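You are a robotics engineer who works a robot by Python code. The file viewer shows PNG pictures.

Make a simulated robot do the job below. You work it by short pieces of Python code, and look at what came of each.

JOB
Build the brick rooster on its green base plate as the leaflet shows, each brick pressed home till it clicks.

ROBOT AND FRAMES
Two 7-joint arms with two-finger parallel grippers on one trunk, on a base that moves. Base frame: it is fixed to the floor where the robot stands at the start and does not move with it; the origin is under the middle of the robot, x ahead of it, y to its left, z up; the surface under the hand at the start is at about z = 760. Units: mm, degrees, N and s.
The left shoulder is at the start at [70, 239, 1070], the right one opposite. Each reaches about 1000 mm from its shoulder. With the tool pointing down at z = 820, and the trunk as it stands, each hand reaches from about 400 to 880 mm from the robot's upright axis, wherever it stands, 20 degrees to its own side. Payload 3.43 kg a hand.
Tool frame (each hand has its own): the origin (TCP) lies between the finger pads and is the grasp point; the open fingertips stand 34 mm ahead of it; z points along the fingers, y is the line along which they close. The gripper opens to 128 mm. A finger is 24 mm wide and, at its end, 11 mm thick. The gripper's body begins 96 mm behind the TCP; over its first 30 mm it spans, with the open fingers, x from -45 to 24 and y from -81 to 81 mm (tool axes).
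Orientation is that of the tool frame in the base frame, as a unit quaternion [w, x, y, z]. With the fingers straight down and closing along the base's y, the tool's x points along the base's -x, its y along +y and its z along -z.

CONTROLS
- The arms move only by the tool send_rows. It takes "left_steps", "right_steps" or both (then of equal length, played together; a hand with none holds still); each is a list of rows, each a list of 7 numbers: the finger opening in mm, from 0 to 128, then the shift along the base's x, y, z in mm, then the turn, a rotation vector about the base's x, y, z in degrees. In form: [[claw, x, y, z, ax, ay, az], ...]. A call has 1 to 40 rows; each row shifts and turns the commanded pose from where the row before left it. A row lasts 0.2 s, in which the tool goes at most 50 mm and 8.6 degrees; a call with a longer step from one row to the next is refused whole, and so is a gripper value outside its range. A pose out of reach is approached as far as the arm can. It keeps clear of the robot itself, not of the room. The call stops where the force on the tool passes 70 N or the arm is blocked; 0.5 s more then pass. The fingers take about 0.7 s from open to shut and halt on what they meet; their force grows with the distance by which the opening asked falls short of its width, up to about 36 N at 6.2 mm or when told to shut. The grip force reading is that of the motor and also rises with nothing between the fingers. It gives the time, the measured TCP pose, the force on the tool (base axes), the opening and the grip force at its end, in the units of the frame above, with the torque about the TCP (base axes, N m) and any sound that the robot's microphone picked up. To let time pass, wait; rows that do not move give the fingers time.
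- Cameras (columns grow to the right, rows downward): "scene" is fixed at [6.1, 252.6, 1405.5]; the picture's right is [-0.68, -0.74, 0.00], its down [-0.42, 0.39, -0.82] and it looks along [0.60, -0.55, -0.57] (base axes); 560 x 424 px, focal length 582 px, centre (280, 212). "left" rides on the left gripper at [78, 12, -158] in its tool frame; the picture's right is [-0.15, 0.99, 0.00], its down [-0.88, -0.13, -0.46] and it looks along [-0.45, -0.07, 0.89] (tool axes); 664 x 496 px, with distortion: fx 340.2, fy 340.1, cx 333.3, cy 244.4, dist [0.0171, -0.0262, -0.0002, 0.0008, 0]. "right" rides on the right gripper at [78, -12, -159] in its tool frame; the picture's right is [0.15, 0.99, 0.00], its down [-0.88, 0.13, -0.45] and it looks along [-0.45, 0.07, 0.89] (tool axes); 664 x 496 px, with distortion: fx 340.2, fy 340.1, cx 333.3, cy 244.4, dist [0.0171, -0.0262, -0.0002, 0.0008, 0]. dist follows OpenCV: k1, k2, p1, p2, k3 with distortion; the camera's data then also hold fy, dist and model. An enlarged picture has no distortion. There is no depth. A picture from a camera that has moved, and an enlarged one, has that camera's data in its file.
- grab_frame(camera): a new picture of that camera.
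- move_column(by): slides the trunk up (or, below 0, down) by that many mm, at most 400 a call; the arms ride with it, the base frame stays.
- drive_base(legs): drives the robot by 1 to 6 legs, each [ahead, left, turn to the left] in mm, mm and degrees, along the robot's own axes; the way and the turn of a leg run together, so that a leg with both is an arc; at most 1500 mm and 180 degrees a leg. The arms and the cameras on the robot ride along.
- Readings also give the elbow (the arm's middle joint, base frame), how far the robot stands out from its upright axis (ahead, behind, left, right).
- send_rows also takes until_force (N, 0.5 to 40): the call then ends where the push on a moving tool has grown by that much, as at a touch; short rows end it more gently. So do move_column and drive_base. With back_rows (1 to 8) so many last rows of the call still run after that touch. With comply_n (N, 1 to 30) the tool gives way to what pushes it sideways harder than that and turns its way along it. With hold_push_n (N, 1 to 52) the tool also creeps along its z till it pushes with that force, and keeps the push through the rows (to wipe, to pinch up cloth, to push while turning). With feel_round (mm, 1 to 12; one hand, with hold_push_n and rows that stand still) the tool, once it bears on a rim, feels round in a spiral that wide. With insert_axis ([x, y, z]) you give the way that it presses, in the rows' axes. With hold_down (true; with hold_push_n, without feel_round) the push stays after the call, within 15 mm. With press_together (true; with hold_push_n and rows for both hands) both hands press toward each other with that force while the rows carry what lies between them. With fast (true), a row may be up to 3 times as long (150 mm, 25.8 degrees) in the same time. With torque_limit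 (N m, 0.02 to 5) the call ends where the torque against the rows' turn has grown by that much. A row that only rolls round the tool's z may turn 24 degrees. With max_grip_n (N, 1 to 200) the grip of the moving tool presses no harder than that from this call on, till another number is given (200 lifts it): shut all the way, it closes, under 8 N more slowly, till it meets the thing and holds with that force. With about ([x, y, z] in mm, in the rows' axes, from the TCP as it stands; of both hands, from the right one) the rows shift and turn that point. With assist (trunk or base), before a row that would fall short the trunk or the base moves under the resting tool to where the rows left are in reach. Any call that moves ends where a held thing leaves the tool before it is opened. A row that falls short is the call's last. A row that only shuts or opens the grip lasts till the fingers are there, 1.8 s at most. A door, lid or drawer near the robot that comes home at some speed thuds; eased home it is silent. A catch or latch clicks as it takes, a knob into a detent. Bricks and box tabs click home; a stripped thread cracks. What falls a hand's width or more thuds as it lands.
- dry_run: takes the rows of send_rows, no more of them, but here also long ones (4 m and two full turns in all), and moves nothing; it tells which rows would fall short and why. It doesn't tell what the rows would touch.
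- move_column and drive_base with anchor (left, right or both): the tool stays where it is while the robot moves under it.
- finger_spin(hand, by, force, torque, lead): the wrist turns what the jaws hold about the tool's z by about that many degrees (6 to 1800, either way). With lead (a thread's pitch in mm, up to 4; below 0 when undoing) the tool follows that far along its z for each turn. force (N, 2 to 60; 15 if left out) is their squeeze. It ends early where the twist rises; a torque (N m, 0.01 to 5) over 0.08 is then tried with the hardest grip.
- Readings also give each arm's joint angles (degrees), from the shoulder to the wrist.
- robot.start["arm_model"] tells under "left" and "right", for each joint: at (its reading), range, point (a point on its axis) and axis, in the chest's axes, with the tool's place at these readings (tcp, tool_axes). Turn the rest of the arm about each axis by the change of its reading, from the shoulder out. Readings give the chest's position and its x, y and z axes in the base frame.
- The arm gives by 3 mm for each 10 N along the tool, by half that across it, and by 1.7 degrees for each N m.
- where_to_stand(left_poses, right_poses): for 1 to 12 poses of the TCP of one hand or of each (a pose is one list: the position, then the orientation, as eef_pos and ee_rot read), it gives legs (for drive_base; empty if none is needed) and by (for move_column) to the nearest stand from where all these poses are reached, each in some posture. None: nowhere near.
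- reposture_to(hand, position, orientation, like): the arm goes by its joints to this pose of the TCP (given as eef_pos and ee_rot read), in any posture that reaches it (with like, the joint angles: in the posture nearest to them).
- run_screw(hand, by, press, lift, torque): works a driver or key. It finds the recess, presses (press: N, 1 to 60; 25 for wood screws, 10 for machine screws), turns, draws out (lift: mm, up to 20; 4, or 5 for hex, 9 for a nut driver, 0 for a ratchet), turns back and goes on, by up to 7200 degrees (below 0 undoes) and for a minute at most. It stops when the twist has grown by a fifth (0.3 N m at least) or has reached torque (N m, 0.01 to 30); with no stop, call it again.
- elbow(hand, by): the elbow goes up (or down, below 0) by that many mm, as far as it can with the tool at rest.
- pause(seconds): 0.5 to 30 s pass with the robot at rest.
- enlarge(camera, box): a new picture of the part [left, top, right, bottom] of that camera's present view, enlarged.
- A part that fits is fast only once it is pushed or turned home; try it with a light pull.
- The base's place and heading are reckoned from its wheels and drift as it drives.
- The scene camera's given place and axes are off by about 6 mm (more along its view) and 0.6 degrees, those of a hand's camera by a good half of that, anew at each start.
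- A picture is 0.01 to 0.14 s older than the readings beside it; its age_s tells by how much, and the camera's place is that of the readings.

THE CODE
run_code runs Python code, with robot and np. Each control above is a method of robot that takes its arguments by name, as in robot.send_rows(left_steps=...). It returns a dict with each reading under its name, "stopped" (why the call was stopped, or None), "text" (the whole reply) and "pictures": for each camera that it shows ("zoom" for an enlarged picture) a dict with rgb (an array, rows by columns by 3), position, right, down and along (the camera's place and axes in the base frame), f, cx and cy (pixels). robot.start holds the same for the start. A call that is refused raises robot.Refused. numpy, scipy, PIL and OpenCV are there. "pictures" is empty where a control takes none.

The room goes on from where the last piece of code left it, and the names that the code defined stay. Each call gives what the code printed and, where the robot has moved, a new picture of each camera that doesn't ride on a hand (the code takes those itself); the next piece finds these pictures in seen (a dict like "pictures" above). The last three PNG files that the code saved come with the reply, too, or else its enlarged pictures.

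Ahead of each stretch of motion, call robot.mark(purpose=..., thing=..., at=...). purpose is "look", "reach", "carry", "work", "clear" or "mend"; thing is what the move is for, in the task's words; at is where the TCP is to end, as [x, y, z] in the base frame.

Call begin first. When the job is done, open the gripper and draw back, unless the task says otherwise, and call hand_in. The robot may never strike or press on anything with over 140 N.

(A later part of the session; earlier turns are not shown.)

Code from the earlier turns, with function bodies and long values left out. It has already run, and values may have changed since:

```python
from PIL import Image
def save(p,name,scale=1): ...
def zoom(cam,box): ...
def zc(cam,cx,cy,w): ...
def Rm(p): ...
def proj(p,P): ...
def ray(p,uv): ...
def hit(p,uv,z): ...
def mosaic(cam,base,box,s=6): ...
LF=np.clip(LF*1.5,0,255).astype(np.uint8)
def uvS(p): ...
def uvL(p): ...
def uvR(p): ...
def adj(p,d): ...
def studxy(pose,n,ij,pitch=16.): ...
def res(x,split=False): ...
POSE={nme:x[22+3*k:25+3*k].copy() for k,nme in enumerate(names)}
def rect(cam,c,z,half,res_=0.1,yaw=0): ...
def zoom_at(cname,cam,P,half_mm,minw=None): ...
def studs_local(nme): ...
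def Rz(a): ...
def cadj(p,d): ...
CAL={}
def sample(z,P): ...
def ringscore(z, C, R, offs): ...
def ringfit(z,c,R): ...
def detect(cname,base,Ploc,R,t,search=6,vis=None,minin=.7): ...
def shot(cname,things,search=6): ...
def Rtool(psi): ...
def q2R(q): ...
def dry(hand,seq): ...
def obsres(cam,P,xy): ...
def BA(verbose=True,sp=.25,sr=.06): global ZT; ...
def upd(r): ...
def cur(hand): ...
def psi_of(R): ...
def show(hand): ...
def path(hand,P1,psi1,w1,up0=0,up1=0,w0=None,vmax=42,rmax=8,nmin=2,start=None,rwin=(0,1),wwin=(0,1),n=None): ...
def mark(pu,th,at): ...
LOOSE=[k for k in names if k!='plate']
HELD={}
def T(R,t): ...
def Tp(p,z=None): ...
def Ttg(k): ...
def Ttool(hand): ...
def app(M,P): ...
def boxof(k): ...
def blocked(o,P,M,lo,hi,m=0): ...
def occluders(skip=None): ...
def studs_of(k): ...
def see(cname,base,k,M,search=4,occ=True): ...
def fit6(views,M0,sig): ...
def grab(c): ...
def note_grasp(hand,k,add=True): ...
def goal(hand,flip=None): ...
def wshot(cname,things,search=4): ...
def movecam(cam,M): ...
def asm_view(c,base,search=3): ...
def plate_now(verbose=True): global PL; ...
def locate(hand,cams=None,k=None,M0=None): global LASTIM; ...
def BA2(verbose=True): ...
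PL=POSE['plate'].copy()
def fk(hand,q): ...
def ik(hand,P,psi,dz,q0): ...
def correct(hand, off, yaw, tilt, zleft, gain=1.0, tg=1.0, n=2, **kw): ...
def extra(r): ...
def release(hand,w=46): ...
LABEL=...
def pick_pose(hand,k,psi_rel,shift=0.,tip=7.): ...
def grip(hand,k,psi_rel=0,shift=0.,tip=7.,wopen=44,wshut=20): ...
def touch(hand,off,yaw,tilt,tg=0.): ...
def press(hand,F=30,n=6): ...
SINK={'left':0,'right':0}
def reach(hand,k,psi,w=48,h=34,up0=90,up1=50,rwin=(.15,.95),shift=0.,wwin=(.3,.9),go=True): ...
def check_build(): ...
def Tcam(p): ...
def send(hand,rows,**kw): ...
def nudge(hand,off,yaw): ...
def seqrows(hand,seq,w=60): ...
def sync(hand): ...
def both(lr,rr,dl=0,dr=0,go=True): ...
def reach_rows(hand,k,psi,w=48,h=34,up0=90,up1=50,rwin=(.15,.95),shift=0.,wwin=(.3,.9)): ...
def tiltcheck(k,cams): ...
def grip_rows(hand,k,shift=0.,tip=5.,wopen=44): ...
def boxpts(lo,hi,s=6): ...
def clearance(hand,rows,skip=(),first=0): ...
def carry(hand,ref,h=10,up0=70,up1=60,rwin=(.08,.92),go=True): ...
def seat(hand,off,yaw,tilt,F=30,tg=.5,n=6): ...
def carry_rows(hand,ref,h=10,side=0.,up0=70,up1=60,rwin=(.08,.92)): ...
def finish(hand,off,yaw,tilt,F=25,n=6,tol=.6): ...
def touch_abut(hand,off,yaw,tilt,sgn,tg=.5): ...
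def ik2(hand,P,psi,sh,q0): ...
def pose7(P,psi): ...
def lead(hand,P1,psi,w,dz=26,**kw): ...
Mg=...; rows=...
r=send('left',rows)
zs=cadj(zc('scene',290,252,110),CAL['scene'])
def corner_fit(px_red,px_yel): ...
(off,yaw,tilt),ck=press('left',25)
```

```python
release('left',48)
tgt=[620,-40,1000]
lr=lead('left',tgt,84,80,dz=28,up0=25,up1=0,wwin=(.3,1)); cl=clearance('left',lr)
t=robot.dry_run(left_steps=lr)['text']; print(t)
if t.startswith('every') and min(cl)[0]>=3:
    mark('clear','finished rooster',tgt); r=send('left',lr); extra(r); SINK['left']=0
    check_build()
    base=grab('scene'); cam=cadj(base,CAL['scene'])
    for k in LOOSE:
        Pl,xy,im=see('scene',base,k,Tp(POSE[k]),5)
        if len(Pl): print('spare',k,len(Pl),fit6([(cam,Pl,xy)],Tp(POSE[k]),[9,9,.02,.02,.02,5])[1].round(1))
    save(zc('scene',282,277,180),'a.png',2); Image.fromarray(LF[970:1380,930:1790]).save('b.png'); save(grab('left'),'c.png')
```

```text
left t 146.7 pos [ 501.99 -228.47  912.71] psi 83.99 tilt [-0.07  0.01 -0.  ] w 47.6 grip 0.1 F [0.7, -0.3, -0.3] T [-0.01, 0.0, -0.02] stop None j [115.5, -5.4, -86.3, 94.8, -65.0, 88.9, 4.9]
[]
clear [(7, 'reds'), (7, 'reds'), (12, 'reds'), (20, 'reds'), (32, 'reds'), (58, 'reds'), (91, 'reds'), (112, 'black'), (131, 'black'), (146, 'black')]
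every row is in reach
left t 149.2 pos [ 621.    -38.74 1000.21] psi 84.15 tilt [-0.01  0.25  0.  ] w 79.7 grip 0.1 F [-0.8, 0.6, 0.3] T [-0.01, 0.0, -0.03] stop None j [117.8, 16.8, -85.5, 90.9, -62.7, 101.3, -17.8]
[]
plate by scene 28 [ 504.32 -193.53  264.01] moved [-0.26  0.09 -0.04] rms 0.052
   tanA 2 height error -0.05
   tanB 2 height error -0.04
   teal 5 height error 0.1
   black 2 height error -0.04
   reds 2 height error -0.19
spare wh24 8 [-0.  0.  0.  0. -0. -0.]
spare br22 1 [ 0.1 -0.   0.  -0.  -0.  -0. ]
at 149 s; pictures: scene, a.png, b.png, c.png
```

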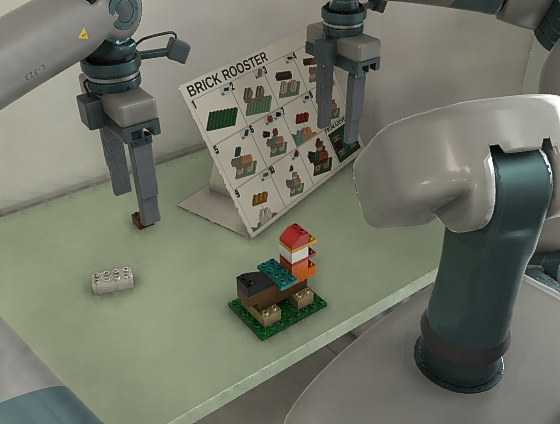

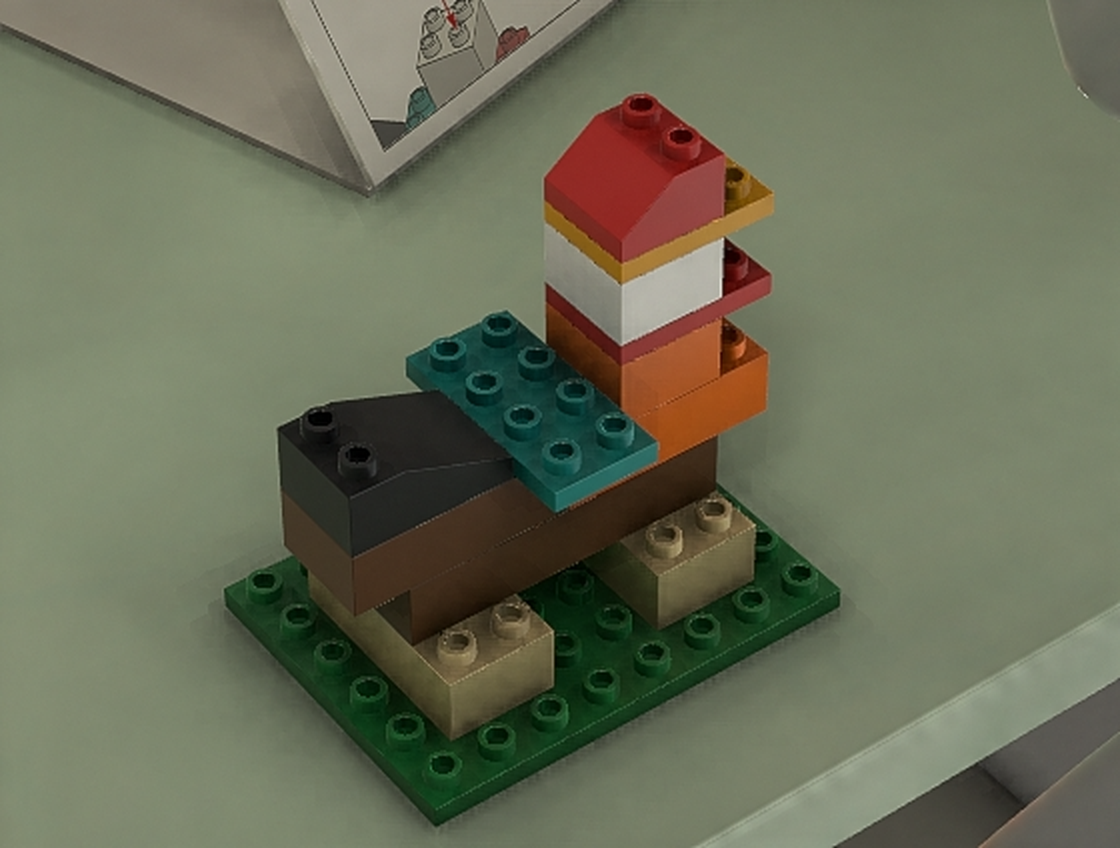

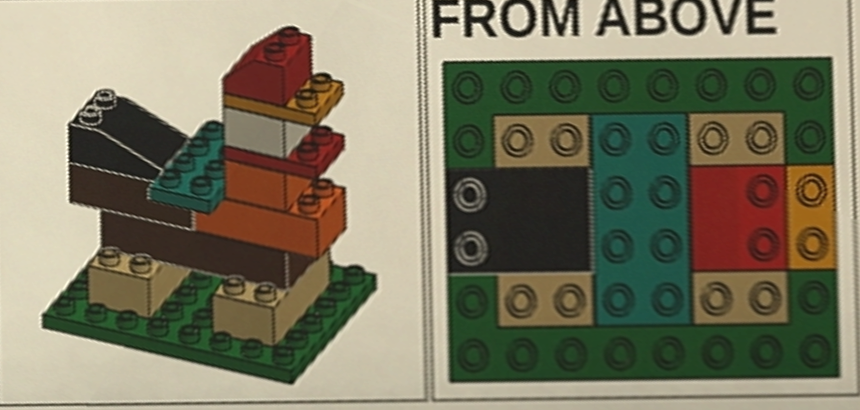

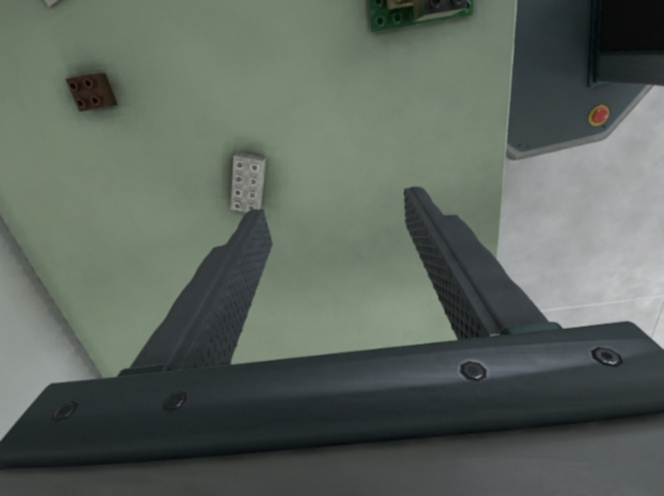

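Request:
hand_in()

```text
Handed in.
```

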